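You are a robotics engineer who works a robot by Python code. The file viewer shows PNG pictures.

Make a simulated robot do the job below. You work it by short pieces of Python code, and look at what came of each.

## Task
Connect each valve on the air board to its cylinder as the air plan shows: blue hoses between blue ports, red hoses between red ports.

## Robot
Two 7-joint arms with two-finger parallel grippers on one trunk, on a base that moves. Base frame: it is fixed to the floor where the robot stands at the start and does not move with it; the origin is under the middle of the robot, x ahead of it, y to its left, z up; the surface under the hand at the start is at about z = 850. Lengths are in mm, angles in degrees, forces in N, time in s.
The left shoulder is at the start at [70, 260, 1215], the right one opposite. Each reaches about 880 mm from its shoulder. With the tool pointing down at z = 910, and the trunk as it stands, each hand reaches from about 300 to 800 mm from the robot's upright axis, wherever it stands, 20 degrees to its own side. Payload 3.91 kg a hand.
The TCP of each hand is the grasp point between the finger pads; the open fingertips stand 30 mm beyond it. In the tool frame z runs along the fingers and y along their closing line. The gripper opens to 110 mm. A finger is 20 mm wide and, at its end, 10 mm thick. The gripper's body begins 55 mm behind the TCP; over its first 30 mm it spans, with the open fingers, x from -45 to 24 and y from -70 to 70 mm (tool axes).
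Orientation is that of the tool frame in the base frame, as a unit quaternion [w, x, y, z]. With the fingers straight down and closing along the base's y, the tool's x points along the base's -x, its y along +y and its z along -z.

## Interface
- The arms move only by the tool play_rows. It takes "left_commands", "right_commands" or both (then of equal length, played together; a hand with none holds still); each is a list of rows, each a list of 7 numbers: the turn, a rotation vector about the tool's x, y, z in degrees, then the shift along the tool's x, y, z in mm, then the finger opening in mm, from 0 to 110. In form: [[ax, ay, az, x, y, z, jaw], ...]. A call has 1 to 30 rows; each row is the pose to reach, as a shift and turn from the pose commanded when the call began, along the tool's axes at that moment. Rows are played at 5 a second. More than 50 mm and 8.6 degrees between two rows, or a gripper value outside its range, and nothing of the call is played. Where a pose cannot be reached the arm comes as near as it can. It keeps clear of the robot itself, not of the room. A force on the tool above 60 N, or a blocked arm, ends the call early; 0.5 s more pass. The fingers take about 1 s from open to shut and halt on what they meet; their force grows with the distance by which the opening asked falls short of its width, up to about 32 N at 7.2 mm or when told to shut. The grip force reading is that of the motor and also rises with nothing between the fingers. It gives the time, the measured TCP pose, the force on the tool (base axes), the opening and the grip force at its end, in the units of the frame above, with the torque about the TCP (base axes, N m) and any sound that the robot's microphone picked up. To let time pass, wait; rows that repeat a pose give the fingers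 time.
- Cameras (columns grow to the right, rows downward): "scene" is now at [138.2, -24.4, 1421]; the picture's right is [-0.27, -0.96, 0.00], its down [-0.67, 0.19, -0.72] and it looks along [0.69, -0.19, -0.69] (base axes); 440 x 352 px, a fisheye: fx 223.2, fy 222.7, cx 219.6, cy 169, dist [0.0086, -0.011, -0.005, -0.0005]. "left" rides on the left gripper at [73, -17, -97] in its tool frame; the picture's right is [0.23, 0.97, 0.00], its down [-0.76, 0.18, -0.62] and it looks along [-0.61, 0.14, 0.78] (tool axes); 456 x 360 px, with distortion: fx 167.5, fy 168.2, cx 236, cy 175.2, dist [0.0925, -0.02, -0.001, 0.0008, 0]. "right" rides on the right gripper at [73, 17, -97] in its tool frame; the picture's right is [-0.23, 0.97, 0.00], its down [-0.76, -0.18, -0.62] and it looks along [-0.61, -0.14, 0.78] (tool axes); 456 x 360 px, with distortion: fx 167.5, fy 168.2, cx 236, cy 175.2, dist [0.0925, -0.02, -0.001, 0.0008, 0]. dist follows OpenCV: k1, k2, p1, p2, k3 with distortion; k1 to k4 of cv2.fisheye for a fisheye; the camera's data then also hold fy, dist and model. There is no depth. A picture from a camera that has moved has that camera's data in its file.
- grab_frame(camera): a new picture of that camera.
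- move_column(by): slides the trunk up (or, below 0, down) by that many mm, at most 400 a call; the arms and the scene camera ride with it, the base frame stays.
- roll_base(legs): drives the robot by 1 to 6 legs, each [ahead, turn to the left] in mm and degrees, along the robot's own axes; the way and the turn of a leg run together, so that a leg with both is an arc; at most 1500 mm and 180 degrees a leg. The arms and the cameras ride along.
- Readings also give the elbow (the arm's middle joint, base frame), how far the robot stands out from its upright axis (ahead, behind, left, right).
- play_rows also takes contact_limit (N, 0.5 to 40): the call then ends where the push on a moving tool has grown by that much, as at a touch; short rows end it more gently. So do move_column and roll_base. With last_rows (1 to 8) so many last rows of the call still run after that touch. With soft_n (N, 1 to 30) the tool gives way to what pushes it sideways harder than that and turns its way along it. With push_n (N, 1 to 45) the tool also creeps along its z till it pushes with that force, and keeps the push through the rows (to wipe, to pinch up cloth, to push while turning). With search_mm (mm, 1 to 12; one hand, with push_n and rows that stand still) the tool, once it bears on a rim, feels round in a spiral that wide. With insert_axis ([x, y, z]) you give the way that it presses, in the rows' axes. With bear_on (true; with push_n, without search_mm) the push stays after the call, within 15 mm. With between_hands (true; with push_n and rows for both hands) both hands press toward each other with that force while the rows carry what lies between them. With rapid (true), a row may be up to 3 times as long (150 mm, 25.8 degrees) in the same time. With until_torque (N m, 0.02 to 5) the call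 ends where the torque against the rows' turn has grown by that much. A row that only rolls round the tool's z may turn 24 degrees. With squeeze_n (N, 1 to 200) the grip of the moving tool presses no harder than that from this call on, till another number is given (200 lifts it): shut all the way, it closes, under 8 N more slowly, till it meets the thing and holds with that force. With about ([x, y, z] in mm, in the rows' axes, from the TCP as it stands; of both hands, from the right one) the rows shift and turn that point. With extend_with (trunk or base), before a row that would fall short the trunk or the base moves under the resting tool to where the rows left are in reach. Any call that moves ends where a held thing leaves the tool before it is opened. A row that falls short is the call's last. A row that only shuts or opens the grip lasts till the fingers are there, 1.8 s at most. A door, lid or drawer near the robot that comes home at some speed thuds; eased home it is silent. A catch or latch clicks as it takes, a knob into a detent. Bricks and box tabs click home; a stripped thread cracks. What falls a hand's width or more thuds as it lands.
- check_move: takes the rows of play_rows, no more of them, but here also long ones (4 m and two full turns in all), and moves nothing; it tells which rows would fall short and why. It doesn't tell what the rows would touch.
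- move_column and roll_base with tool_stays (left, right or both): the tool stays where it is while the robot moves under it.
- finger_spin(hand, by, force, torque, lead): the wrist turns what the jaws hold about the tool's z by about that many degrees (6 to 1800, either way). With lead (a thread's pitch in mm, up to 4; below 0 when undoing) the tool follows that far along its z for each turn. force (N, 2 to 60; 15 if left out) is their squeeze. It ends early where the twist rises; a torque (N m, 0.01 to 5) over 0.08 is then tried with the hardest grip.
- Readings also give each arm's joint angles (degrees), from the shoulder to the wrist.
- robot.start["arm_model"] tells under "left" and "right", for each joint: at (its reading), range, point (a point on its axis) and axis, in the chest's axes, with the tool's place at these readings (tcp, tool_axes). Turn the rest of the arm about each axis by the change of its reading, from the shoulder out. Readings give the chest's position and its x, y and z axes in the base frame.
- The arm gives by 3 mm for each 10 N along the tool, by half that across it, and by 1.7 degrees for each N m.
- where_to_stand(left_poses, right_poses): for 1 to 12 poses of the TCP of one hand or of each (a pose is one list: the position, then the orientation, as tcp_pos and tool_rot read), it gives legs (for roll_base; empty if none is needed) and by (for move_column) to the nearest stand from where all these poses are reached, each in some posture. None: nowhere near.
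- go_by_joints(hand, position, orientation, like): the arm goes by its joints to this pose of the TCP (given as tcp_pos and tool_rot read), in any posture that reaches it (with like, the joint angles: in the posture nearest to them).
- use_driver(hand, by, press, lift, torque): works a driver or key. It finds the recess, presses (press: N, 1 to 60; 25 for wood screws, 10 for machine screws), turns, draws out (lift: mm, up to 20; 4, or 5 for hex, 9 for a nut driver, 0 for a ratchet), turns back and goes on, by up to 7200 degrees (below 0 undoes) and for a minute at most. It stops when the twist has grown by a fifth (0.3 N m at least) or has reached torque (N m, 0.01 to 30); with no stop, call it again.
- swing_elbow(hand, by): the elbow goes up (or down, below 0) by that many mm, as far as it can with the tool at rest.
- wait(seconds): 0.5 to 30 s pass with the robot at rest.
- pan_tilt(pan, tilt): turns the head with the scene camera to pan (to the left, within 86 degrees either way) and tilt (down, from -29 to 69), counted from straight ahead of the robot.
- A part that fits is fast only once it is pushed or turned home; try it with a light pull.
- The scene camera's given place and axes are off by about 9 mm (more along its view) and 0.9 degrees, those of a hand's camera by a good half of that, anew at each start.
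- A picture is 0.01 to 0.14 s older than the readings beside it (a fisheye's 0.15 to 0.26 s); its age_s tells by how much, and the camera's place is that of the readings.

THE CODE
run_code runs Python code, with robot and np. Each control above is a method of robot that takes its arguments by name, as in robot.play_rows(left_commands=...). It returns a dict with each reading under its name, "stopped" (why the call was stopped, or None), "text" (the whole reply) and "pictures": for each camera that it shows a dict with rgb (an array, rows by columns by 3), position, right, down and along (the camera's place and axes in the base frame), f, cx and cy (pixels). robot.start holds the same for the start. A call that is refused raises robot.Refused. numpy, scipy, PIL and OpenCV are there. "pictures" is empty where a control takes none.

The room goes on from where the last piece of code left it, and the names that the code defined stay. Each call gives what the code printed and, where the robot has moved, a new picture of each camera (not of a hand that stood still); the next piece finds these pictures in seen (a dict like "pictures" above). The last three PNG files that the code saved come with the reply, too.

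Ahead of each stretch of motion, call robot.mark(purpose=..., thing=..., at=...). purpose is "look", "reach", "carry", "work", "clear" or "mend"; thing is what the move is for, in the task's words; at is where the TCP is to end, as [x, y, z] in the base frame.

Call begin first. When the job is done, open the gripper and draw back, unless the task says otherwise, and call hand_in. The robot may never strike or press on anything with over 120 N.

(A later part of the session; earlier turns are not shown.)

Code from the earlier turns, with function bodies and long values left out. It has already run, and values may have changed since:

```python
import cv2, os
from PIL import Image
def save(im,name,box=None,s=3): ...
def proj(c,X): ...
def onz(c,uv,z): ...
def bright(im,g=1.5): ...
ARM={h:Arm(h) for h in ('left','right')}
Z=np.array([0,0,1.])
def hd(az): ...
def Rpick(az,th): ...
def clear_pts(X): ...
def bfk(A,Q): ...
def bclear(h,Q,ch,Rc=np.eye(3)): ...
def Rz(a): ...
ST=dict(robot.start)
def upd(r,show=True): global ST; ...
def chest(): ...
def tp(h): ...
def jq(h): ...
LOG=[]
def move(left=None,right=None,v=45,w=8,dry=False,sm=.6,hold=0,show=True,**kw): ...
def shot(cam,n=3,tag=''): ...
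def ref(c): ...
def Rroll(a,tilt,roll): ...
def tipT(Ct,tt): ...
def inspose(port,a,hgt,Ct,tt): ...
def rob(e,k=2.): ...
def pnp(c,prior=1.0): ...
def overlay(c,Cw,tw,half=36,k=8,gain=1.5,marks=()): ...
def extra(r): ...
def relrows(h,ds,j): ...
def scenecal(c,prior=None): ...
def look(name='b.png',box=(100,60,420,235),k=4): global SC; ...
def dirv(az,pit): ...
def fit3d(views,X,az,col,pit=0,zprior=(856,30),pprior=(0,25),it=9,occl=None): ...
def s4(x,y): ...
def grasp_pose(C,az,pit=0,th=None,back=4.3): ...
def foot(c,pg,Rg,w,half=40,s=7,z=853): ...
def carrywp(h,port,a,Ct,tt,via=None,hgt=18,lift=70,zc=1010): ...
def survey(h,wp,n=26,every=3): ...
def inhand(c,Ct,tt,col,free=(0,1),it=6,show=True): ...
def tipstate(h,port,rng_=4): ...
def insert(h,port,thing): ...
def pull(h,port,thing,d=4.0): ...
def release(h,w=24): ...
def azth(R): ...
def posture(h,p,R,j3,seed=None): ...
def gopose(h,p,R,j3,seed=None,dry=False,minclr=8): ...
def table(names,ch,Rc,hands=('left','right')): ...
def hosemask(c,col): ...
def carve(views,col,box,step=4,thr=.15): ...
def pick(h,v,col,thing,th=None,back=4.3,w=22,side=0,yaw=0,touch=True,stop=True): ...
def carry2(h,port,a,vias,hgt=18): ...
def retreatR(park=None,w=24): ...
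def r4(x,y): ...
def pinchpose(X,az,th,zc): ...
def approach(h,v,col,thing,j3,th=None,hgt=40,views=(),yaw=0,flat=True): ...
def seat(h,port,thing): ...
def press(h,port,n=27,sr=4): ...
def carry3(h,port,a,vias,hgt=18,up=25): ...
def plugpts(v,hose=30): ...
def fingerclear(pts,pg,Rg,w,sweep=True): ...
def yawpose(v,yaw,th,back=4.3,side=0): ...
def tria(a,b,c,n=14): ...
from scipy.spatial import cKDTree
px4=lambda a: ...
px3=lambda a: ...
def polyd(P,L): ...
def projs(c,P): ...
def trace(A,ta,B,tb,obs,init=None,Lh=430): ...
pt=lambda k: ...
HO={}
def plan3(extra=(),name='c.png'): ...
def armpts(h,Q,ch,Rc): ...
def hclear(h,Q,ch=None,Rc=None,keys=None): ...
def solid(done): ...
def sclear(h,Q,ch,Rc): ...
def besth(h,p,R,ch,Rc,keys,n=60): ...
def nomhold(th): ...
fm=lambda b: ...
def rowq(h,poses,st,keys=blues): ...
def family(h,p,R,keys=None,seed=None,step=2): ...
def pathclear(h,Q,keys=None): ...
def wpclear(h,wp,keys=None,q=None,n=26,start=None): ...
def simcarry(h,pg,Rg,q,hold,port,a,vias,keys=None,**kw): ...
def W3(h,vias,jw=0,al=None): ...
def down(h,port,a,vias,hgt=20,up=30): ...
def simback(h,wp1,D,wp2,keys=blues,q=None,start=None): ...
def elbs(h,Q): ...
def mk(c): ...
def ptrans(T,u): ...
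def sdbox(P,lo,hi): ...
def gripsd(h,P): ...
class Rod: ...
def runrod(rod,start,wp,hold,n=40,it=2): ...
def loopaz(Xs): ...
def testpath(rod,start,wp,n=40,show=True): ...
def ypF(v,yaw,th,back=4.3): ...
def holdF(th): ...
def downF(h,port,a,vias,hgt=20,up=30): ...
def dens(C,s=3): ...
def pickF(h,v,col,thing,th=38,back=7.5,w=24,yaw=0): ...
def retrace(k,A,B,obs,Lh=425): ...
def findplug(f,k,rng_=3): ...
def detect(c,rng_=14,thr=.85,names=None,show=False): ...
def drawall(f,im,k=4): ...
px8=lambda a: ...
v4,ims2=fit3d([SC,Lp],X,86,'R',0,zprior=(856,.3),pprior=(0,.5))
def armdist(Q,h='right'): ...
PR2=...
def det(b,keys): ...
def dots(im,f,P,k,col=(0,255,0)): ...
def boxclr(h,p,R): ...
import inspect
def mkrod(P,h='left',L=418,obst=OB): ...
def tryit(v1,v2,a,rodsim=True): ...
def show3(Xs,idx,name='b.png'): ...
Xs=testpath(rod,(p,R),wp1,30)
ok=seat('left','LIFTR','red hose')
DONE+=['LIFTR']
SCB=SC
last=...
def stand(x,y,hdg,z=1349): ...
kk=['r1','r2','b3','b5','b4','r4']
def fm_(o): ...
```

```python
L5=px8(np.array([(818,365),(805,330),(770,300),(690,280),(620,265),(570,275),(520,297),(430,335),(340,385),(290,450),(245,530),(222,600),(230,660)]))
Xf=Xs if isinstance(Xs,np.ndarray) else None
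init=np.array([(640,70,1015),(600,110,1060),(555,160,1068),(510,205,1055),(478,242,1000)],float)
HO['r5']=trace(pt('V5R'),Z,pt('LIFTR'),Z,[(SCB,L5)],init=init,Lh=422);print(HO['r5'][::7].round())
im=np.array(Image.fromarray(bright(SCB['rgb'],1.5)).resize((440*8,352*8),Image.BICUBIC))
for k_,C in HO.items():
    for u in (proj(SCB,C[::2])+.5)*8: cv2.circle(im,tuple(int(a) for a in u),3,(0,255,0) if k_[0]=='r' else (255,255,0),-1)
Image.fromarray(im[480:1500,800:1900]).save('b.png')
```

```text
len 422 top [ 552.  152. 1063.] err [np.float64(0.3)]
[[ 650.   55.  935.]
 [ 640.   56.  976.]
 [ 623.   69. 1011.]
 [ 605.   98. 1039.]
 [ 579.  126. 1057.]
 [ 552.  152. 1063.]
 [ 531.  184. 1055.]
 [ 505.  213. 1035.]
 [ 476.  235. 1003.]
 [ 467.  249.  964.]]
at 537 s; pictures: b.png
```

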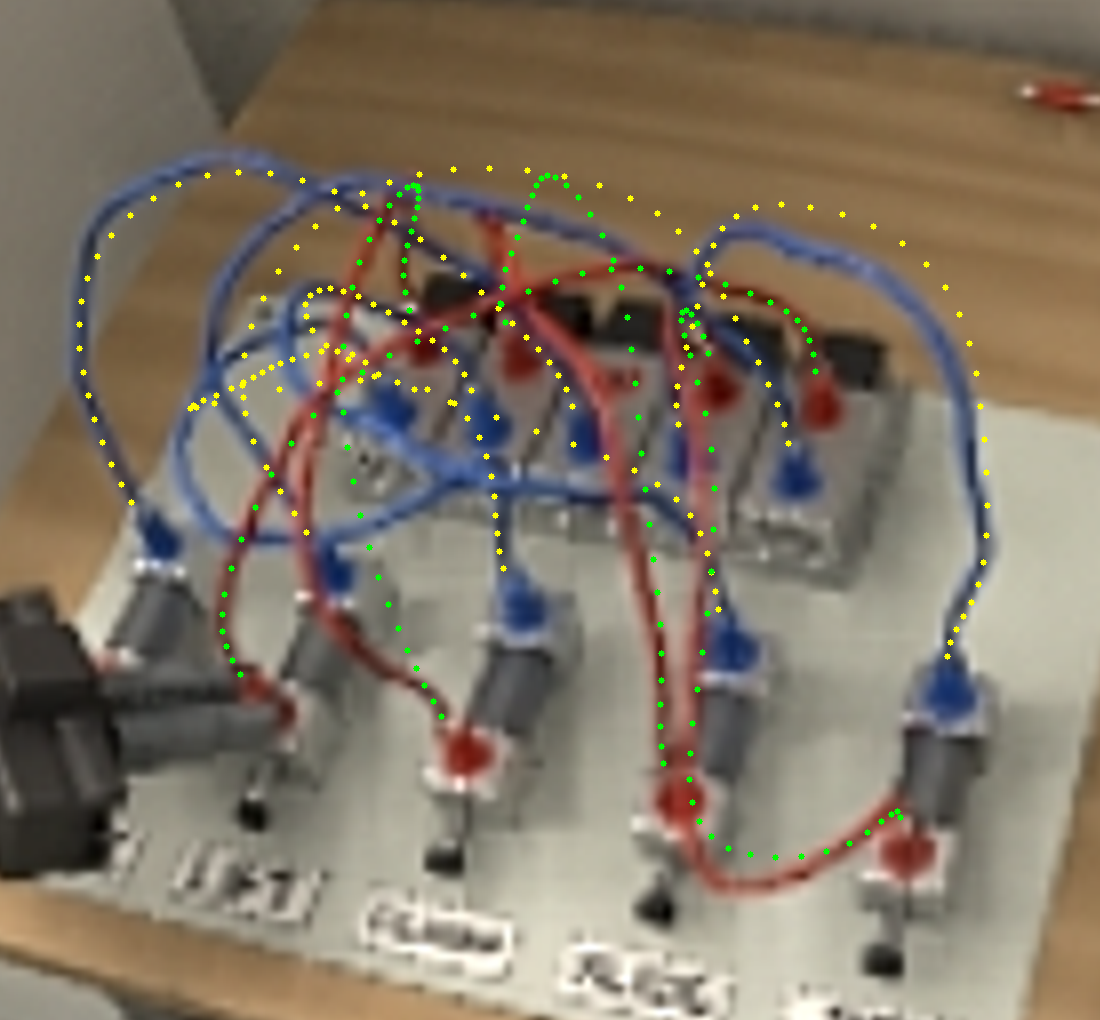

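```python
P8=lambda l:px8(np.array(l,float))
cL=ref(LOG[[i for i,c_ in enumerate(LOG) if c_['cam']=='left'][-1]])
retrace('b1','V1B','CLAMPB',[(SCB,P8([(360,350),(320,322),(260,335),(215,370),(178,440),(200,510),(250,540),(330,540),(400,510),(450,483),(490,475),(503,505),(510,565)]))])
retrace('b2','V2B','SLIDEB',[(SCB,P8([(470,375),(400,315),(320,288),(288,320),(300,385),(380,440),(470,475),(560,490),(650,495),(700,540),(725,610)]))])
retrace('r1','V1R','CLAMPR',[(SCB,P8([(408,290),(403,220),(400,190),(370,250),(335,350),(305,460),(305,560),(340,635),(410,680),(445,720)]))])
retrace('r2','V2R','SLIDER',[(SCB,P8([(500,290),(490,215),(515,280),(570,350),(610,450),(640,580),(662,700),(668,760)]))])
retrace('b5','V5B','LIFTB',[(SCB,P8([(785,430),(760,365),(700,305),(620,250),(500,205),(380,180),(300,205),(235,275),(210,370),(250,440),(300,510)]))])
retrace('b4','V4B','JETB',[(SCB,P8([(690,300),(715,245),(760,228),(860,270),(940,335),(975,470),(985,560),(950,650)]))])
im=np.array(Image.fromarray(bright(SCB['rgb'],1.5)).resize((440*8,352*8),Image.BICUBIC))
for k_,C in HO.items():
    for u in (proj(SCB,C[::2])+.5)*8: cv2.circle(im,tuple(int(a) for a in u),3,(0,255,0) if k_[0]=='r' else (255,255,0),-1)
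Image.fromarray(im[480:1500,800:1900]).save('b.png')
show3(np.array([HO['r5']]),[0],'c.png')
print({k:C[C[:,0].argmin()].round().tolist() for k,C in HO.items()})
```

```text
len 425 top [ 467.  198. 1038.] err [np.float64(0.2)]
len 425 top [ 520.  203. 1069.] err [np.float64(0.3)]
len 425 top [ 555.  189. 1076.] err [np.float64(0.2)]
len 425 top [ 549.  112. 1062.] err [np.float64(0.2)]
len 426 top [ 602.  218. 1075.] err [np.float64(0.2)]
len 425 top [ 579.    6. 1075.] err [np.float64(0.2)]
{'b3': [544.0, 342.0, 927.0], 'b1': [467.0, 204.0, 1038.0], 'b2': [498.0, 147.0, 1051.0], 'b4': [501.0, -42.0, 1010.0], 'r2': [455.0, 66.0, 969.0], 'r4': [408.0, 13.0, 976.0], 'r1': [459.0, 182.0, 986.0], 'b5': [538.0, 250.0, 927.0], 'r5': [467.0, 249.0, 964.0]}
at 537 s; pictures: b.png, c.png
```

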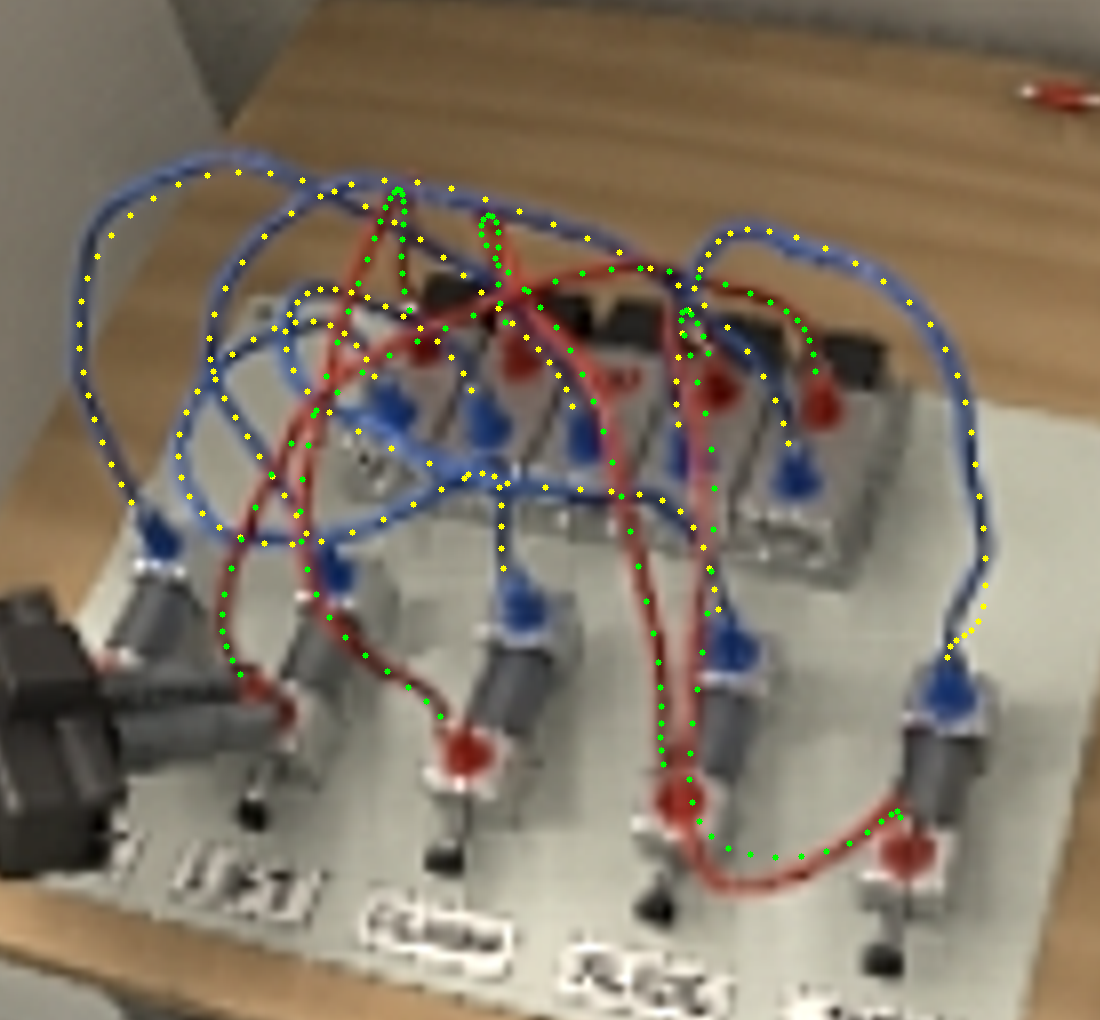

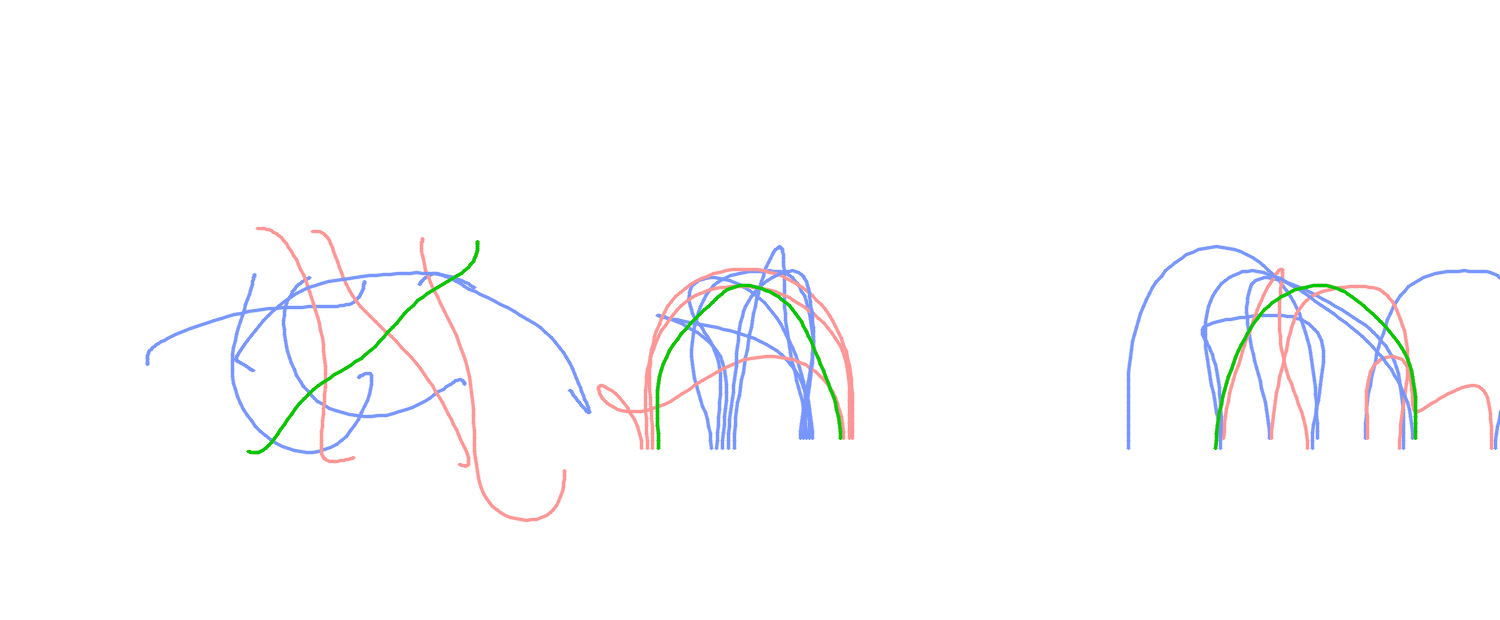

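```python
kk=['r1','r2','r5','b5','b4','r4']
for hdg in (5.5,12,15,18):
    chF,RF=stand(238,-84+ (hdg-5.5)*1.6,hdg);print('== heading',hdg)
    if hdg>6:
      for th in (48,53):
        for a in (145,155,165):
            p1,R1=inspose('V3R',a,-14,*nomhold(th));print(' ins',th,a,fm_(besth('right',p1,R1,chF,RF,kk)))
    for yaw in (0,15,30):
        print(' Lpick',yaw,fm_(besth('left',*ypF(np.array([795,-180,856,-66,0.]),yaw,37,8),chF,RF,['b4','r5','b5'])))
```

```text
== heading 5.5
 Lpick 0 (23, [46, 54, 28], [62, 0, -96, 66, -34, -14, 70], [173, 320, 143, 98, 113], 38)
 Lpick 15 (22, [35, 50, 30], [62, -1, -100, 71, -30, -27, 86], [164, 322, 143, 85, 131], 38)
 Lpick 30 (18, [37, 64, 54], [65, -5, -108, 73, -30, -36, 108], [142, 346, 140, 33, 148], 38)
== heading 12
 ins 48 145 (14, [73, 39, 21, 24, 24, 16], [70, -9, -96, 46, -66, 29, 13], [88, 393, 140, 158, 128], 38)
 ins 48 155 (8, [62, 36, 32, 35, 35, 22], [80, -15, -131, 49, -32, 54, 33], [115, 379, 142, 158, 130], 48)
 ins 48 165 None
 ins 53 145 (14, [65, 38, 18, 17, 16, 16], [75, -9, -105, 55, -56, 29, 25], [104, 389, 149, 171, 148], 42)
 ins 53 155 (8, [55, 35, 29, 28, 27, 21], [82, -15, -129, 53, -35, 48, 33], [123, 376, 144, 171, 143], 51)
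 ins 53 165 None
 Lpick 0 (12, [27, 33, 32], [59, -11, -91, 53, -38, -11, 60], [173, 343, 113, 95, 113], 38)
 Lpick 15 (12, [25, 45, 42], [62, -11, -103, 61, -30, -21, 84], [160, 340, 120, 88, 131], 38)
 Lpick 30 (9, [26, 58, 61], [65, -14, -110, 63, -30, -31, 105], [134, 357, 118, 33, 148], 38)
== heading 15
 ins 48 145 (21, [73, 39, 21, 24, 24, 16], [75, -2, -107, 61, -49, 32, 28], [109, 393, 163, 158, 136], 38)
 ins 48 155 (13, [62, 36, 32, 35, 35, 22], [75, -10, -109, 44, -61, 42, 10], [103, 379, 144, 158, 130], 49)
 ins 48 165 (7, [51, 33, 44, 46, 46, 26], [82, -16, -139, 47, -25, 62, 32], [121, 365, 143, 158, 122], 56)
 ins 53 145 (21, [65, 38, 18, 17, 16, 16], [73, -2, -100, 61, -58, 23, 25], [105, 389, 160, 171, 141], 42)
 ins 53 155 (14, [55, 35, 29, 28, 27, 21], [75, -9, -105, 49, -64, 33, 12], [107, 376, 147, 171, 139], 51)
 ins 53 165 (7, [44, 32, 40, 38, 38, 25], [83, -16, -134, 51, -34, 54, 27], [128, 364, 144, 171, 137], 57)
 Lpick 0 (6, [26, 40, 50], [60, -17, -95, 46, -37, -7, 60], [167, 355, 105, 90, 113], 38)
 Lpick 15 (6, [27, 54, 61], [64, -17, -109, 56, -29, -16, 88], [151, 352, 113, 94, 131], 38)
 Lpick 30 (4, [22, 57, 68], [64, -19, -111, 58, -30, -27, 104], [128, 361, 109, 33, 148], 38)
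== heading 18
 ins 48 145 (27, [73, 39, 21, 24, 24, 16], [71, 4, -98, 65, -56, 26, 25], [106, 393, 172, 158, 126], 38)
 ins 48 155 (20, [62, 36, 32, 35, 35, 22], [75, -3, -108, 55, -57, 38, 16], [113, 379, 162, 158, 127], 49)
 ins 48 165 (13, [51, 33, 44, 46, 45, 25], [82, -10, -133, 53, -33, 56, 27], [129, 365, 155, 158, 123], 56)
 ins 53 145 (26, [65, 38, 18, 17, 16, 16], [73, 3, -99, 68, -57, 21, 28], [111, 389, 173, 171, 138], 42)
 ins 53 155 (21, [55, 35, 29, 28, 27, 21], [77, -2, -109, 60, -56, 33, 21], [120, 376, 165, 171, 139], 51)
 ins 53 165 (14, [44, 32, 40, 38, 38, 25], [82, -9, -124, 55, -47, 47, 19], [129, 364, 155, 170, 136], 57)
 Lpick 0 None
 Lpick 15 None
 Lpick 30 None
at 537 s; pictures: none, as the robot has not moved
```

```python
for z in (1310,1349,1385):
  for x,hdg in ((238,12.5),(250,12.5)):
    chF,RF=stand(x,-73,hdg,z);print('== z',z,x,hdg)
    p1,R1=inspose('V3R',150,-14,*nomhold(51));print(' ins',fm_(besth('right',p1,R1,chF,RF,kk)))
    print(' pick',fm_(besth('right',*yawpose(v4,-38,51,1.5),chF,RF,['b4'])))
    print(' Lpick',fm_(besth('left',*ypF(np.array([795,-180,856,-66,0.]),8,37,8),chF,RF,['b4','r5','b5'])))
```

```text
== z 1310 238 12.5
 ins (14, [63, 37, 25, 25, 25, 18], [79, -9, -106, 56, -58, 35, 23], [85, 384, 154, 166, 142], 45)
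 pick (9, [245], [65, 26, -102, 77, -8, -20, -96], [53, 584, 218, 76, 18], 24)
 Lpick (13, [32, 43, 26], [67, -10, -101, 64, -35, -16, 82], [168, 328, 132, 87, 122], 38)
== z 1310 250 12.5
 ins (15, [63, 37, 25, 25, 25, 19], [75, -8, -97, 56, -66, 28, 19], [80, 384, 152, 166, 131], 45)
 pick (9, [245], [59, 28, -93, 79, -12, -23, -102], [46, 584, 215, 76, 18], 24)
 Lpick (13, [43, 59, 41], [70, -10, -108, 68, -31, -15, 89], [168, 324, 138, 92, 122], 38)
== z 1349 238 12.5
 ins (12, [63, 37, 25, 25, 25, 19], [78, -11, -116, 53, -48, 40, 26], [112, 384, 148, 166, 143], 45)
 pick (9, [245], [61, 24, -103, 70, -4, -17, -98], [68, 584, 204, 76, 18], 24)
 Lpick (12, [25, 38, 35], [60, -11, -97, 57, -34, -16, 72], [168, 340, 115, 86, 122], 38)
== z 1349 250 12.5
 ins (13, [63, 37, 25, 25, 25, 18], [73, -10, -104, 51, -61, 32, 17], [104, 384, 144, 166, 136], 45)
 pick (9, [245], [53, 25, -88, 73, -9, -20, -109], [54, 584, 198, 76, 18], 24)
 Lpick (13, [31, 44, 33], [61, -10, -100, 61, -32, -17, 76], [168, 331, 119, 87, 123], 38)
== z 1385 238 12.5
 ins (10, [63, 37, 25, 25, 25, 18], [76, -13, -127, 49, -36, 45, 32], [137, 384, 140, 166, 143], 45)
 pick (9, [245], [46, 20, -75, 62, -12, -14, -122], [45, 584, 170, 76, 18], 24)
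 Lpick (9, [26, 50, 62], [57, -14, -99, 49, -30, -12, 68], [158, 356, 101, 91, 122], 38)
== z 1385 250 12.5
 ins (11, [63, 37, 25, 25, 25, 18], [75, -12, -121, 51, -41, 41, 29], [137, 384, 141, 166, 143], 45)
 pick (9, [245], [57, 22, -105, 65, 0, -15, -100], [91, 584, 192, 76, 17], 24)
 Lpick (11, [25, 43, 48], [55, -12, -97, 53, -31, -16, 66], [166, 347, 101, 87, 123], 38)
at 537 s; pictures: none, as the robot has not moved
```

```python
p,R=tp('left');print(p,azth(R))
def arcsim(qL,qR,D,turn,n=7):
    x,y,h0=ST['robot x, y, heading'];ch,Rc=chest();B0=np.array([x,y,0]);out=[]
    for u in np.linspace(0,1,n):
        t_=np.radians(turn*u);d=D*u*(np.sinc(t_/2/np.pi))*hd(h0+turn*u/2);Rr=Rz(turn*u);c2_=B0+d+Rr@(ch-B0);R2=Rr@Rc
        cl,eL=bclear('left',qL[None],c2_,R2);cr,eR=bclear('right',qR[None],c2_,R2)
        out.append(np.r_[cl[0,[0,1,4]],min(x_.min() for x_ in hclear('left',qL,c2_,R2).values()),cr[0,[0,1,4]]])
    tL=bfk(ARM['left'],qL[None])[0][0]@R2.T+c2_;tR=bfk(ARM['right'],qR[None])[0][0]@R2.T+c2_
    print('  L sign,cab,wall,hose | R sign,cab,wall',np.min(out,0).round(),'end',(B0+d).round(),'L tcp',tL.round(),'elbL',eL[0].round(),'R tcp',tR.round());return c2_,R2
for park in ((600,130,1195,-62,30),(560,150,1195,-62,30),(520,130,1195,-65,30),(560,100,1195,-60,30)):
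    wp=[(p-R[:,2]*45,R,24)]+W3('left',[(410,275,1040,-55,42,180),(420,215,1150,-62,34,180),(480,160,1195,-64,30,180),(*park,180)],24)
    Q,Ps=wpclear('left',wp);arcsim(Q[-1],jq('right'),186,7)
```

```text
[451.8 273.  922.2] (np.float64(-47.821739921179294), np.float64(53.49478112880655))
ok  clr [257. 115. 220. 318.] so 49 jm [ 70.  62.  39.   5.  18. 105.  72.] {'b3': (71, 0), 'b1': (51, 8), 'b2': (88, 11), 'b4': (126, 25), 'r2': (111, 23), 'r4': (174, 25), 'r1': (72, 9), 'b5': (72, 0), 'r5': (8, 0)} of 26 q [100.  42. -88. 105. -66.  10.  90.]
  L sign,cab,wall,hose | R sign,cab,wall [257.  25. 179. 112.  94. 848.  87.] end [240. -72.   0.] L tcp [ 751.  224. 1195.] elbL [ 495.  484. 1397.] R tcp [ 782. -313. 1187.]
ok  clr [272. 115. 220. 359.] so 48 jm [ 70.  62.  39.   6.  18. 105.  73.] {'b3': (71, 0), 'b1': (51, 8), 'b2': (88, 12), 'b4': (143, 25), 'r2': (112, 25), 'r4': (182, 25), 'r1': (72, 10), 'b5': (71, 0), 'r5': (7, 0)} of 26 q [100.  48. -87. 114. -66.  10.  93.]
  L sign,cab,wall,hose | R sign,cab,wall [272.   3. 222.  95.  94. 848.  87.] end [240. -72.   0.] L tcp [ 709.  239. 1195.] elbL [ 462.  509. 1394.] R tcp [ 782. -313. 1187.]
ok  clr [260. 115. 220. 395.] so 48 jm [ 70.  62.  39.   6.  18. 106.  72.] {'b3': (70, 0), 'b1': (51, 9), 'b2': (88, 13), 'b4': (148, 25), 'r2': (114, 25), 'r4': (182, 25), 'r1': (72, 11), 'b5': (71, 0), 'r5': (7, 0)} of 26 q [100.  49. -86. 123. -66.   9.  99.]
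  L sign,cab,wall,hose | R sign,cab,wall [260.   2. 255.  95.  94. 848.  87.] end [240. -72.   0.] L tcp [ 672.  214. 1195.] elbL [ 457.  512. 1395.] R tcp [ 782. -313. 1187.]
ok  clr [227. 115. 220. 358.] so 48 jm [ 69.  62.  39.   5.  18. 107.  69.] {'b3': (71, 0), 'b1': (51, 8), 'b2': (88, 11), 'b4': (119, 25), 'r2': (110, 24), 'r4': (170, 25), 'r1': (72, 9), 'b5': (71, 0), 'r5': (8, 0)} of 26 q [100.  42. -87. 116. -66.   5. 103.]
  L sign,cab,wall,hose | R sign,cab,wall [227.  26. 214. 111.  94. 848.  87.] end [240. -72.   0.] L tcp [ 715.  189. 1195.] elbL [ 495.  483. 1399.] R tcp [ 782. -313. 1187.]
at 537 s; pictures: none, as the robot has not moved
```

```python
def adist(qL,QR,ch,Rc):
    W,r1=armpts('right',np.atleast_2d(QR),ch,Rc);V,r2=armpts('left',qL[None],ch,Rc)
    return (np.linalg.norm(W[:,:,None]-V[0],axis=3)-r1[:,None]-r2).min().round()
chF,RF=stand(240,-72,12.5)
QRs=[]
for (pp,RR) in [inspose('V3R',150,-14,*nomhold(51)),inspose('V3R',150,50,*nomhold(51)),(np.array([760,130,1010.]),Rroll(120,39,140)),(np.array([800,90,1000.]),Rroll(90,44,80)),(np.array([760,100,1040.]),Rroll(150,39,170))]:
    QRs.append(besth('right',pp,RR,chF,RF,kk)[2])
QRs=np.array(QRs);print(QRs.round())
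for park in ((600,130,1195,-62,30),(610,115,1250,-58,35),(620,110,1280,-55,45),(600,110,1280,-50,50),(640,130,1250,-50,45),(660,150,1230,-45,45)):
    wp=[(p-R[:,2]*45,R,24)]+W3('left',[(410,275,1040,-55,42,180),(420,215,1150,-62,34,180),(490,160,1205,-62,32,180),(*park,180)],24)
    print(park);Q,Ps=wpclear('left',wp,['b1','r1']);c2_,R2=arcsim(Q[-1],jq('right'),186,7);print('  arm-arm',adist(Q[-1],QRs,c2_,R2))
```

```text
[[  78.  -10. -116.   54.  -47.   40.   27.]
 [  83.   -7. -109.   63.  -53.   37.   30.]
 [  80.    4.  -99.   66.  -49.   22.    9.]
 [  73.   17.  -93.   83.  -37.   -2.  -30.]
 [  93.   -6. -126.   55.  -38.   58.   24.]]
(600, 130, 1195, -62, 30)
ok  clr [257. 115. 221. 318.] so 49 jm [ 69.  62.  39.   5.  18. 105.  72.] {'b1': (51, 8), 'r1': (72, 9)} of 26 q [100.  42. -89. 105. -66.  10.  90.]
  L sign,cab,wall,hose | R sign,cab,wall [257.  25. 179. 112.  94. 848.  87.] end [240. -72.   0.] L tcp [ 751.  224. 1195.] elbL [ 495.  484. 1397.] R tcp [ 782. -313. 1187.]
  arm-arm 91.0
(610, 115, 1250, -58, 35)
ok  clr [276. 117. 221. 314.] so 49 jm [ 67.  62.  39.   6.  19. 104.  71.] {'b1': (51, 7), 'r1': (72, 8)} of 26 q [103.  42. -85. 105. -65.  11.  97.]
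  L sign,cab,wall,hose | R sign,cab,wall [276.  28. 174. 169.  94. 848.  87.] end [240. -72.   0.] L tcp [ 763.  210. 1250.] elbL [ 492.  482. 1418.] R tcp [ 782. -313. 1187.]
  arm-arm 96.0
(620, 110, 1280, -55, 45)
ok  clr [286. 116. 221. 314.] so 49 jm [ 68.  62.  39.   5.  20. 106.  71.] {'b1': (51, 7), 'r1': (72, 8)} of 26 q [102.  45. -82. 107. -58.   8. 100.]
  L sign,cab,wall,hose | R sign,cab,wall [293.  13. 175. 181.  94. 848.  87.] end [240. -72.   0.] L tcp [ 774.  206. 1280.] elbL [ 475.  497. 1408.] R tcp [ 782. -313. 1187.]
  arm-arm 103.0
(600, 110, 1280, -50, 50)
ok  clr [284. 116. 221. 344.] so 49 jm [ 69.  62.  39.   6.  20. 107.  65.] {'b1': (51, 7), 'r1': (72, 8)} of 26 q [100.  50. -80. 116. -54.   0. 107.]
  L sign,cab,wall,hose | R sign,cab,wall [286.   1. 204. 169.  94. 848.  87.] end [240. -72.   0.] L tcp [ 754.  204. 1280.] elbL [ 454.  514. 1396.] R tcp [ 782. -313. 1187.]
  arm-arm 102.0
(640, 130, 1250, -50, 45)
ok  clr [283. 114. 221. 301.] so 49 jm [ 69.  62.  39.   5.  20. 107.  71.] {'b1': (51, 7), 'r1': (72, 8)} of 26 q [ 98.  46. -83. 105. -56.   4.  99.]
  L sign,cab,wall,hose | R sign,cab,wall [288.   9. 164. 150.  94. 848.  87.] end [240. -72.   0.] L tcp [ 791.  229. 1250.] elbL [ 474.  502. 1390.] R tcp [ 782. -313. 1187.]
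  arm-arm 115.0
(660, 150, 1230, -45, 45)
ok  clr [284. 113. 221. 288.] so 50 jm [ 70.  62.  39.   6.  20. 107.  71.] {'b1': (51, 7), 'r1': (72, 8)} of 26 q [ 96.  47. -84. 102. -54.   1.  98.]
  L sign,cab,wall,hose | R sign,cab,wall [293.   7. 154. 131.  94. 848.  87.] end [240. -72.   0.] L tcp [ 808.  251. 1230.] elbL [ 473.  504. 1379.] R tcp [ 782. -313. 1187.]
  arm-arm 131.0
at 537 s; pictures: none, as the robot has not moved
```

```python
for park in ((610,95,1245,-62,25),(615,85,1250,-60,22)):
    wp=[(p-R[:,2]*45,R,24)]+W3('left',[(410,275,1040,-55,42,180),(422,215,1150,-62,33,180),(495,155,1205,-63,29,180),(*park,180)],24)
    print(park);Q,Ps=wpclear('left',wp);c2_,R2=arcsim(Q[-1],jq('right'),186,7);print('  arm-arm',adist(Q[-1],QRs,c2_,R2))
print(hclear('left',Q,keys=['r5'])['r5'].round())
move(left=wp,dry=True)
```

```text
(610, 95, 1245, -62, 25)
ok  clr [258. 118. 222. 302.] so 49 jm [ 63.  56.  39.   6.  11. 100.  71.] {'b3': (72, 0), 'b1': (51, 7), 'b2': (87, 10), 'b4': (155, 23), 'r2': (133, 18), 'r4': (201, 0), 'r1': (71, 8), 'b5': (72, 0), 'r5': (9, 0)} of 26 q [107.  33. -89.  98. -73.  15.  94.]
  L sign,cab,wall,hose | R sign,cab,wall [258.  67. 158. 160.  94. 848.  87.] end [240. -72.   0.] L tcp [ 765.  190. 1245.] elbL [ 527.  440. 1443.] R tcp [ 782. -313. 1187.]
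  arm-arm 76.0
(615, 85, 1250, -60, 22)
ok  clr [252. 118. 222. 296.] so 49 jm [61. 52. 39.  6.  9. 99. 70.] {'b3': (72, 0), 'b1': (51, 7), 'b2': (87, 10), 'b4': (155, 22), 'r2': (133, 18), 'r4': (201, 0), 'r1': (71, 8), 'b5': (72, 0), 'r5': (9, 0)} of 26 q [109.  29. -90.  95. -75.  16.  96.]
  L sign,cab,wall,hose | R sign,cab,wall [253.  86. 151. 162.  94. 848.  87.] end [240. -72.   0.] L tcp [ 772.  181. 1250.] elbL [ 539.  420. 1455.] R tcp [ 782. -313. 1187.]
  arm-arm 69.0
[  9.  22.  32.  38.  43.  49.  57.  64.  72.  81.  91. 102. 110. 115. 118. 119. 122. 125. 128. 133. 138. 144. 153. 162. 172. 177.]
pred left 13 rows ok True minclr [253. 118. 222.  40. 296.] q [108.  29. -90.  95. -75.  16.  96.] elb [ 413.  351. 1454.] jmarg [62. 52. 39.  6.  9. 99. 70.]
every row is in reach
at 537 s; pictures: scene
```

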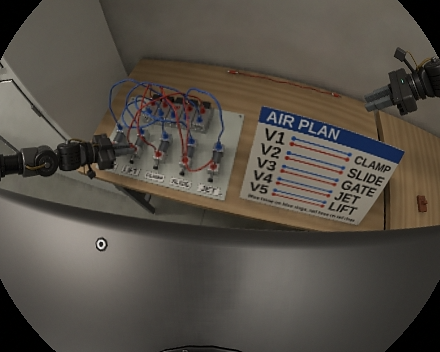

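```python
robot.mark(purpose='clear',thing='red hose in LIFT',at=[610,100,1245])
release('left',24)
p,R=tp('left')
wp=[(p-R[:,2]*45,R,24)]+W3('left',[(410,275,1040,-55,42,180),(422,215,1150,-62,33,180),(495,157,1205,-63,29,180),(610,100,1245,-62,26,180)],24)
move(left=wp,v=45)
cP=shot('left');print(detect(cP,3))
arcsim(jq('left'),jq('right'),186,7)
look('b.png',(100,60,260,200),8);SCB=SC
```

```text
open 24.0 [-0.5, 1.3, 0.2]
left [ 611.6  102.2 1245.8] err [1.6 2.2 0.8] [-0.1  0.4  0.3] q [107.  34. -89.  98. -71.  16.  93.] elb [ 400.  381. 1443.] clr [266. 147. 247. 326. 300.] F [0.2, 0.2, -0.3] w 24.0 0.1
t 540.7 stopped None chest z 1348.2 {"left joints allow a turn about the tool's z of": [280.0, -80.0]}
{}
  L sign,cab,wall,hose | R sign,cab,wall [266.  61. 157. 164.  97. 848.  87.] end [240. -72.   0.] L tcp [ 768.  199. 1247.] elbL [ 522.  446. 1444.] R tcp [ 782. -313. 1190.]
at 541 s; pictures: scene, left, b.png
```

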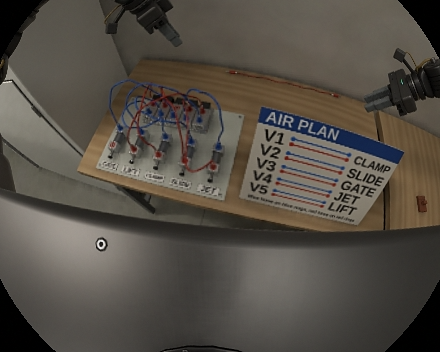

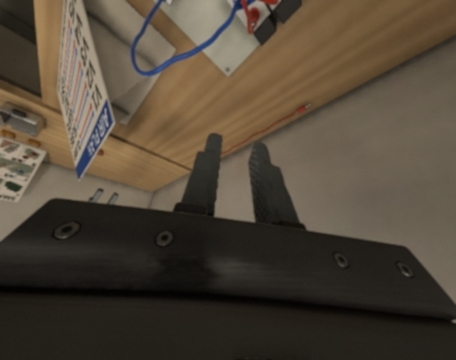

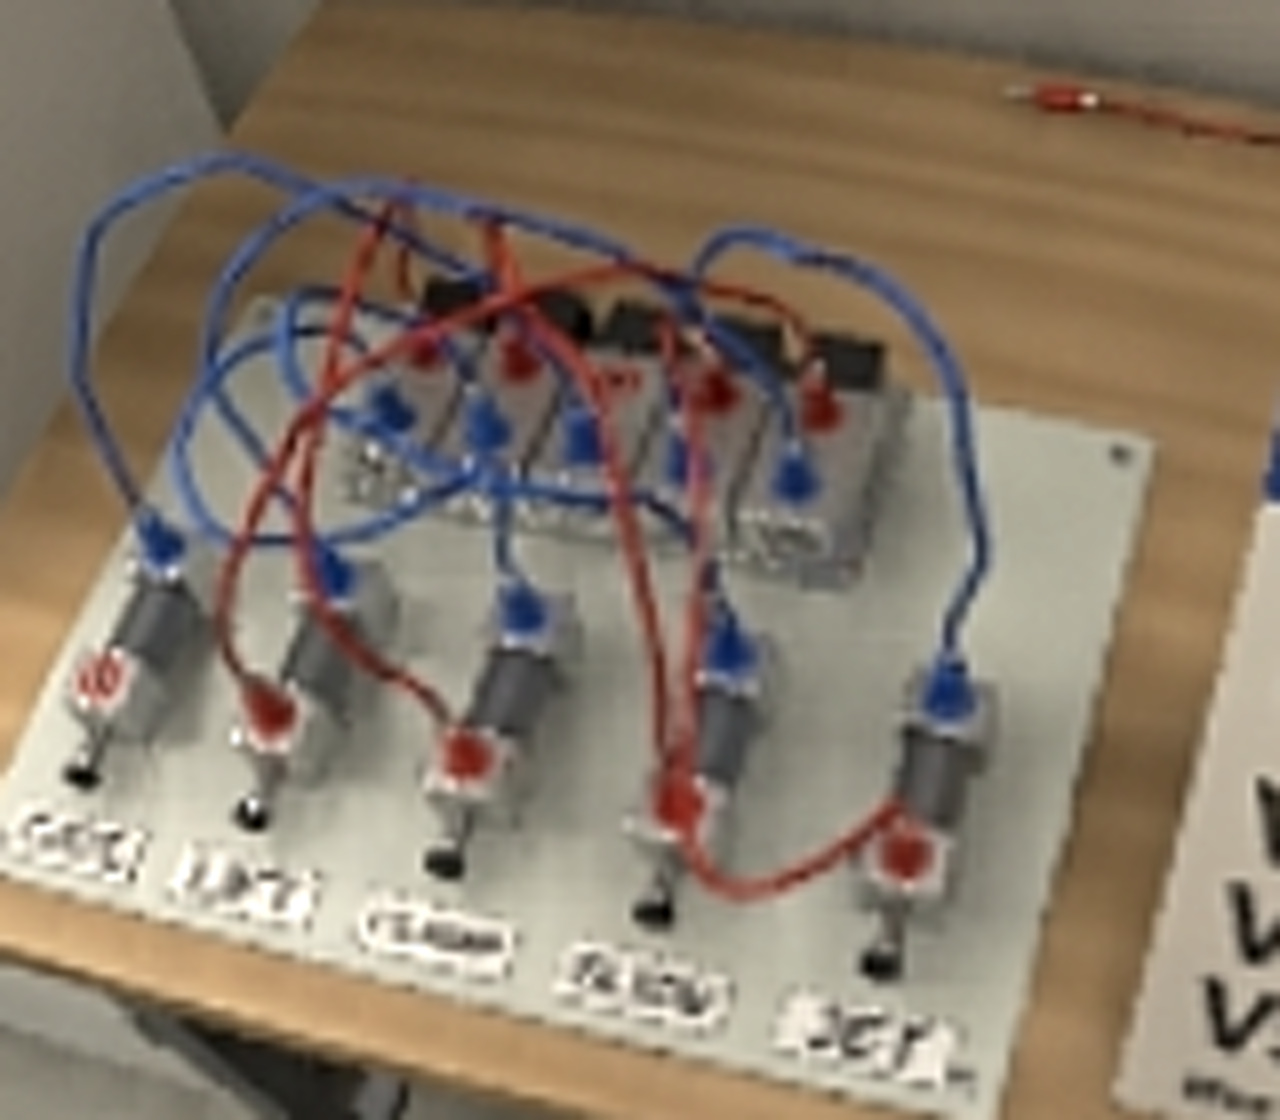

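```python
pR,RR=yawpose(v4,-36,51,1.5)
robot.mark(purpose='reach',thing='last red hose',at=list(pR))
r=upd(robot.roll_base(legs=[[185,7]]),False);print(r['stopped'],r['robot x, y, heading'],r['left_tcp_pos'],r['left_elbow'],r['right_tcp_pos'],r['chest position'])
look('b.png',(100,60,420,235),4);SCF=SC
cR0=shot('right');print(detect(cR0,3));cL0=shot('left');print(detect(cL0,3))
save(bright(cR0['rgb'],1.3),'a.png',(0,0,456,240),3)
```

```text
None [234.3, -73.3, 12.2] [763.9, 194.9, 1245.6] [515.4, 444.5, 1443.0] [776.9, -315.2, 1190.2] [233.6, -73.7, 1347.8]
{}
{}
at 543 s; pictures: scene, right, left, b.png, a.png
```

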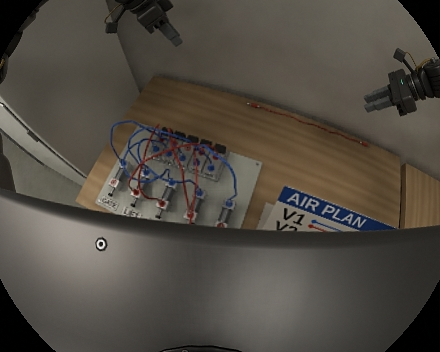

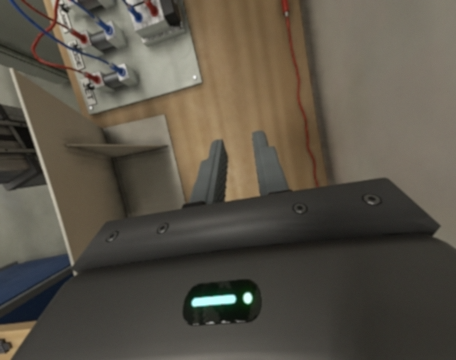

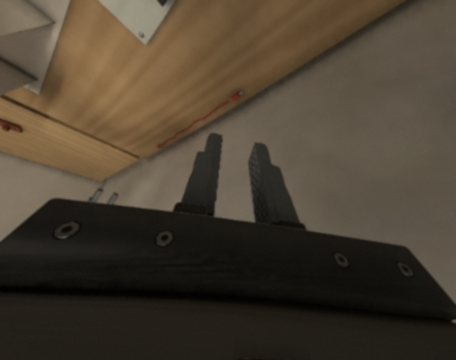

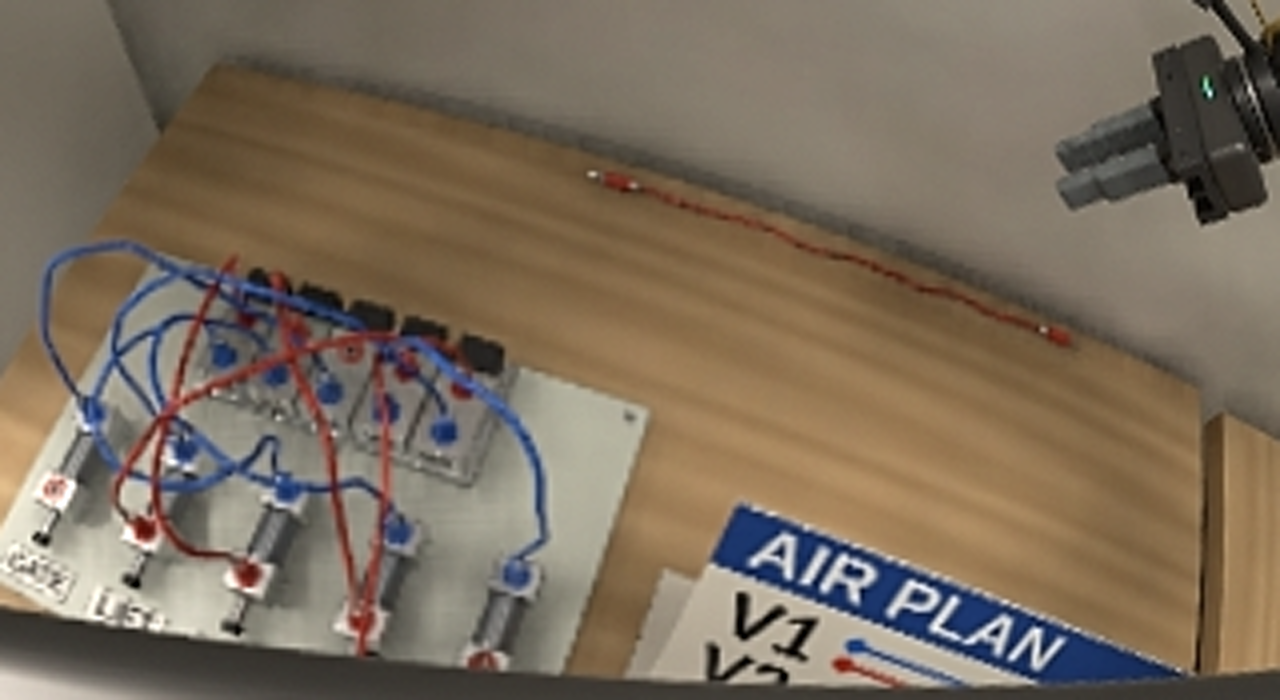

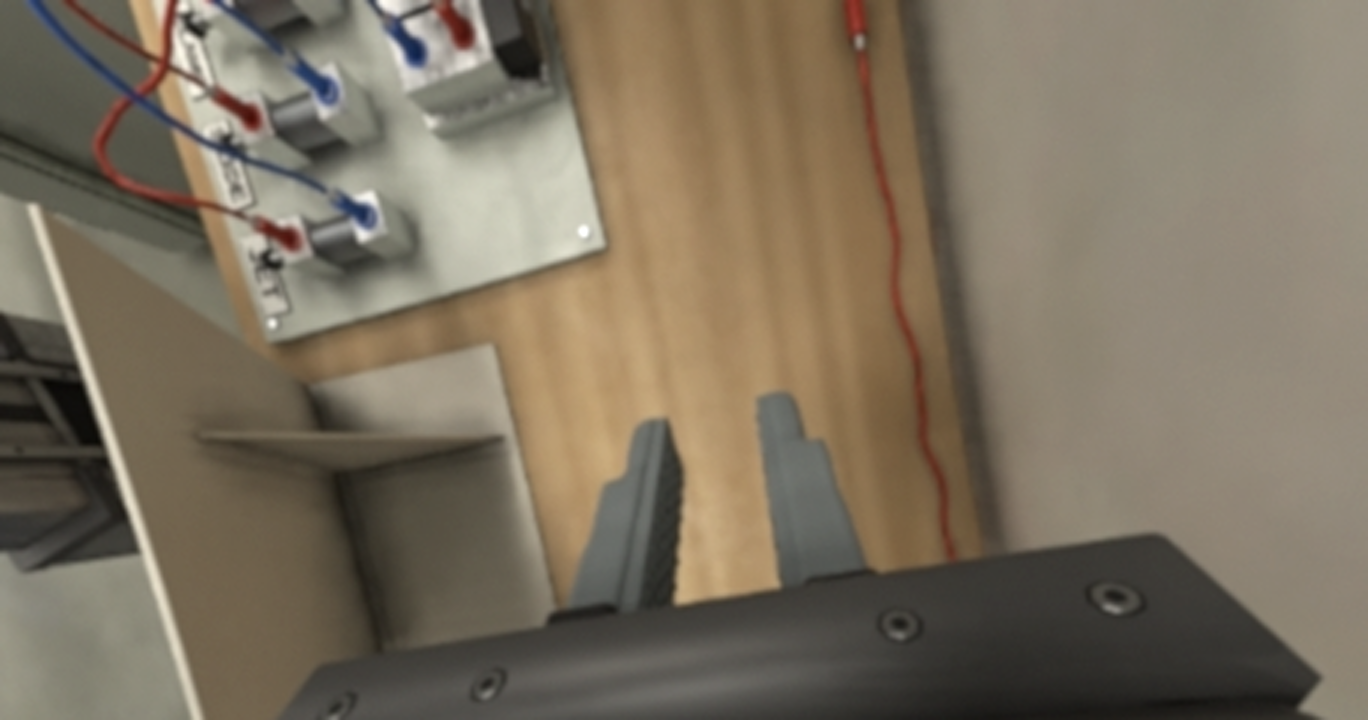

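```python
P4=lambda l:np.array(l,float)/4+[100-.375,60-.375]
VB=dict(b1=[(360,350),(320,328),(260,335),(215,370),(178,440),(200,510),(250,540),(330,540),(400,510),(450,483),(490,475),(503,505),(510,565)],
 b2=[(470,375),(400,315),(320,290),(285,320),(300,385),(380,440),(470,475),(560,490),(650,497),(700,540),(725,610)],
 r1=[(408,290),(403,220),(400,190),(370,250),(335,350),(305,460),(305,560),(340,635),(410,680),(445,720)],
 r2=[(500,290),(492,218),(515,280),(570,350),(610,450),(640,580),(662,700),(668,760)],
 b5=[(785,430),(760,365),(700,305),(620,253),(500,210),(380,185),(300,205),(235,275),(210,370),(250,440),(300,510)],
 b4=[(690,300),(715,248),(760,236),(860,272),(940,340),(972,470),(983,560),(950,650)],
 r5=[(818,365),(805,330),(770,300),(690,280),(620,268),(570,278),(520,297),(430,335),(340,385),(290,450),(245,530),(222,600),(230,660)],
 b3=[(575,400),(530,320),(460,270),(380,225),(300,180),(230,160),(150,185),(90,240),(75,340),(100,440),(135,505)])
VF=dict(r5=[(455,365),(430,345),(380,337),(330,343),(290,357),(230,382),(170,410),(135,450),(117,495),(130,518)],
 r2=[(290,320),(278,275),(298,370),(325,440),(345,540),(355,595)],
 r1=[(240,295),(236,257),(210,295),(185,355),(165,440),(158,510),(180,548),(235,560)],
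 b5=[(437,410),(415,370),(360,325),(300,298),(230,281),(175,277),(135,305),(113,355),(140,400),(170,430)],
 b4=[(392,350),(412,345),(450,378),(505,410),(535,470),(543,540),(525,558)],
 b3=[(325,375),(220,290),(170,262),(120,246),(65,255),(46,290),(55,350),(85,400)],
 b1=[(170,330),(135,340),(112,370),(97,420),(112,470),(165,488),(215,482),(255,455),(272,440),(278,470)],
 b2=[(260,350),(230,325),(175,320),(155,345),(160,390),(210,450),(260,482),(310,487),(360,482),(390,505)])
ENDS=dict(b1=('V1B','CLAMPB'),b2=('V2B','SLIDEB'),b3=('V3B','GATEB'),b4=('V4B','JETB'),b5=('V5B','LIFTB'),r1=('V1R','CLAMPR'),r2=('V2R','SLIDER'),r5=('V5R','LIFTR'))
for k_ in VF: print(k_,end=' ');retrace(k_,*ENDS[k_],[(SCB,P8(VB[k_])),(SCF,P4(VF[k_]))])
for k_ in ('r2','r5','b5','r4'): C=HO[k_];print(k_,C[:36:5].round().tolist())
X4=onz(SCF,P4([(617,181)])[0],856);print(X4,v4)
```

```text
r5 len 432 top [ 545.  144. 1073.] err [np.float64(0.4), np.float64(0.5)]
r2 len 425 top [ 541.  109. 1071.] err [np.float64(0.4), np.float64(0.5)]
r1 len 426 top [ 561.  205. 1048.] err [np.float64(0.3), np.float64(0.4)]
b5 len 435 top [ 585.  208. 1089.] err [np.float64(0.4), np.float64(0.4)]
b4 len 430 top [ 557.   16. 1105.] err [np.float64(0.4), np.float64(0.6)]
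b3 len 428 top [ 593.  260. 1096.] err [np.float64(0.3), np.float64(0.5)]
b1 len 432 top [ 510.  251. 1044.] err [np.float64(0.5), np.float64(0.6)]
b2 len 440 top [ 522.  203. 1064.] err [np.float64(0.6), np.float64(0.4)]
r2 [[659.0, 199.0, 935.0], [659.0, 197.0, 969.0], [655.0, 191.0, 1002.0], [640.0, 180.0, 1022.0], [616.0, 165.0, 1032.0], [592.0, 148.0, 1044.0], [569.0, 132.0, 1059.0], [549.0, 116.0, 1069.0]]
r5 [[650.0, 55.0, 935.0], [645.0, 56.0, 965.0], [632.0, 60.0, 993.0], [618.0, 73.0, 1019.0], [602.0, 91.0, 1042.0], [583.0, 110.0, 1060.0], [561.0, 128.0, 1070.0], [541.0, 148.0, 1073.0]]
b5 [[610.0, 58.0, 935.0], [612.0, 64.0, 968.0], [614.0, 79.0, 1000.0], [612.0, 100.0, 1028.0], [607.0, 125.0, 1050.0], [601.0, 154.0, 1070.0], [594.0, 184.0, 1085.0], [582.0, 213.0, 1089.0]]
r4 [[653.0, 103.0, 935.0], [647.0, 104.0, 964.0], [630.0, 101.0, 987.0], [603.0, 90.0, 1001.0], [568.0, 74.0, 1003.0], [533.0, 62.0, 993.0], [499.0, 59.0, 976.0], [468.0, 57.0, 961.0]]
[934.2 -13.  856. ] [930.8 -12.3 856.   86.9   0. ]
at 543 s; pictures: none, as the robot has not moved
```

```python
ch,Rc=chest();th=52;yaw=-37
pg,Rg=yawpose(v4,yaw,th,1.3);print(pg,jq('right').round())
wp=[(np.array([860,-130,1030.]),Rpick(62,46),28),(pg+[-6,-8,85],Rg,31),(pg+[0,0,45],Rg,31)]
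Q,Ps=wpclear('right',wp,['b4']);print(armdist(Q))
Q2,_=wpclear('right',[(pg,Rg,31)],['b4'],Q[-1],start=wp[-1][:2])
for vias in ([(880,20,965,55,50,10),(825,80,1000,75,44,60),(770,125,1005,110,39,125),(715,140,995,145,38,172)],):
    Qc,Pc=simcarry('right',pg,Rg,Q2[-1],nomhold(th),'V3R',150,vias,kk+['b3'],up=22);print(armdist(Qc));print(np.c_[Qc,Pc].round()[::3])
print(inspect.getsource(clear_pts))
```

```text
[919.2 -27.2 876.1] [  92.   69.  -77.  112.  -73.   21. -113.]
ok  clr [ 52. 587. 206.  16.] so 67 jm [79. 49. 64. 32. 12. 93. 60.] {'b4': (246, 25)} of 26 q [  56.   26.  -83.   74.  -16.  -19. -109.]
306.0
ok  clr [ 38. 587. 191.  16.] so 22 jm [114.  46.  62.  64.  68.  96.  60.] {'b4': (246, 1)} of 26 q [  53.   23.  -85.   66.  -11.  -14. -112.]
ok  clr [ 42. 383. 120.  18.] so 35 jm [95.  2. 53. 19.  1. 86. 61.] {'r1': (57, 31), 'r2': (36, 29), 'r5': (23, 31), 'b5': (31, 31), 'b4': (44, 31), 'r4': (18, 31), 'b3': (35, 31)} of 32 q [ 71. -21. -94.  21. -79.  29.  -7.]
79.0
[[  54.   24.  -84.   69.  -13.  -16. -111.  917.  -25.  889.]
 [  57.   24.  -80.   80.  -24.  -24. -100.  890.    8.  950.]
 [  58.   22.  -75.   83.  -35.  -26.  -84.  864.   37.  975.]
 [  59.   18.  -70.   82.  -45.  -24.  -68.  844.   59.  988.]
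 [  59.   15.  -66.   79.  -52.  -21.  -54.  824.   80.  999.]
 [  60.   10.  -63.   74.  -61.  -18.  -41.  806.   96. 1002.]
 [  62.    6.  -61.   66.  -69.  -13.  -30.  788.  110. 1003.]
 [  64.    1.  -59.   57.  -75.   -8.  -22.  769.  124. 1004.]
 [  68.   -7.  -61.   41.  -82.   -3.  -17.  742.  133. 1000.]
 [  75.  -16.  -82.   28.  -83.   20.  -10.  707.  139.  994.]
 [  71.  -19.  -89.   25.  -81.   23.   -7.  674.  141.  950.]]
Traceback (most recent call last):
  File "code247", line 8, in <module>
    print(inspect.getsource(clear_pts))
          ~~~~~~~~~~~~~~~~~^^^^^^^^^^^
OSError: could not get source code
at 543 s; pictures: none, as the robot has not moved
```

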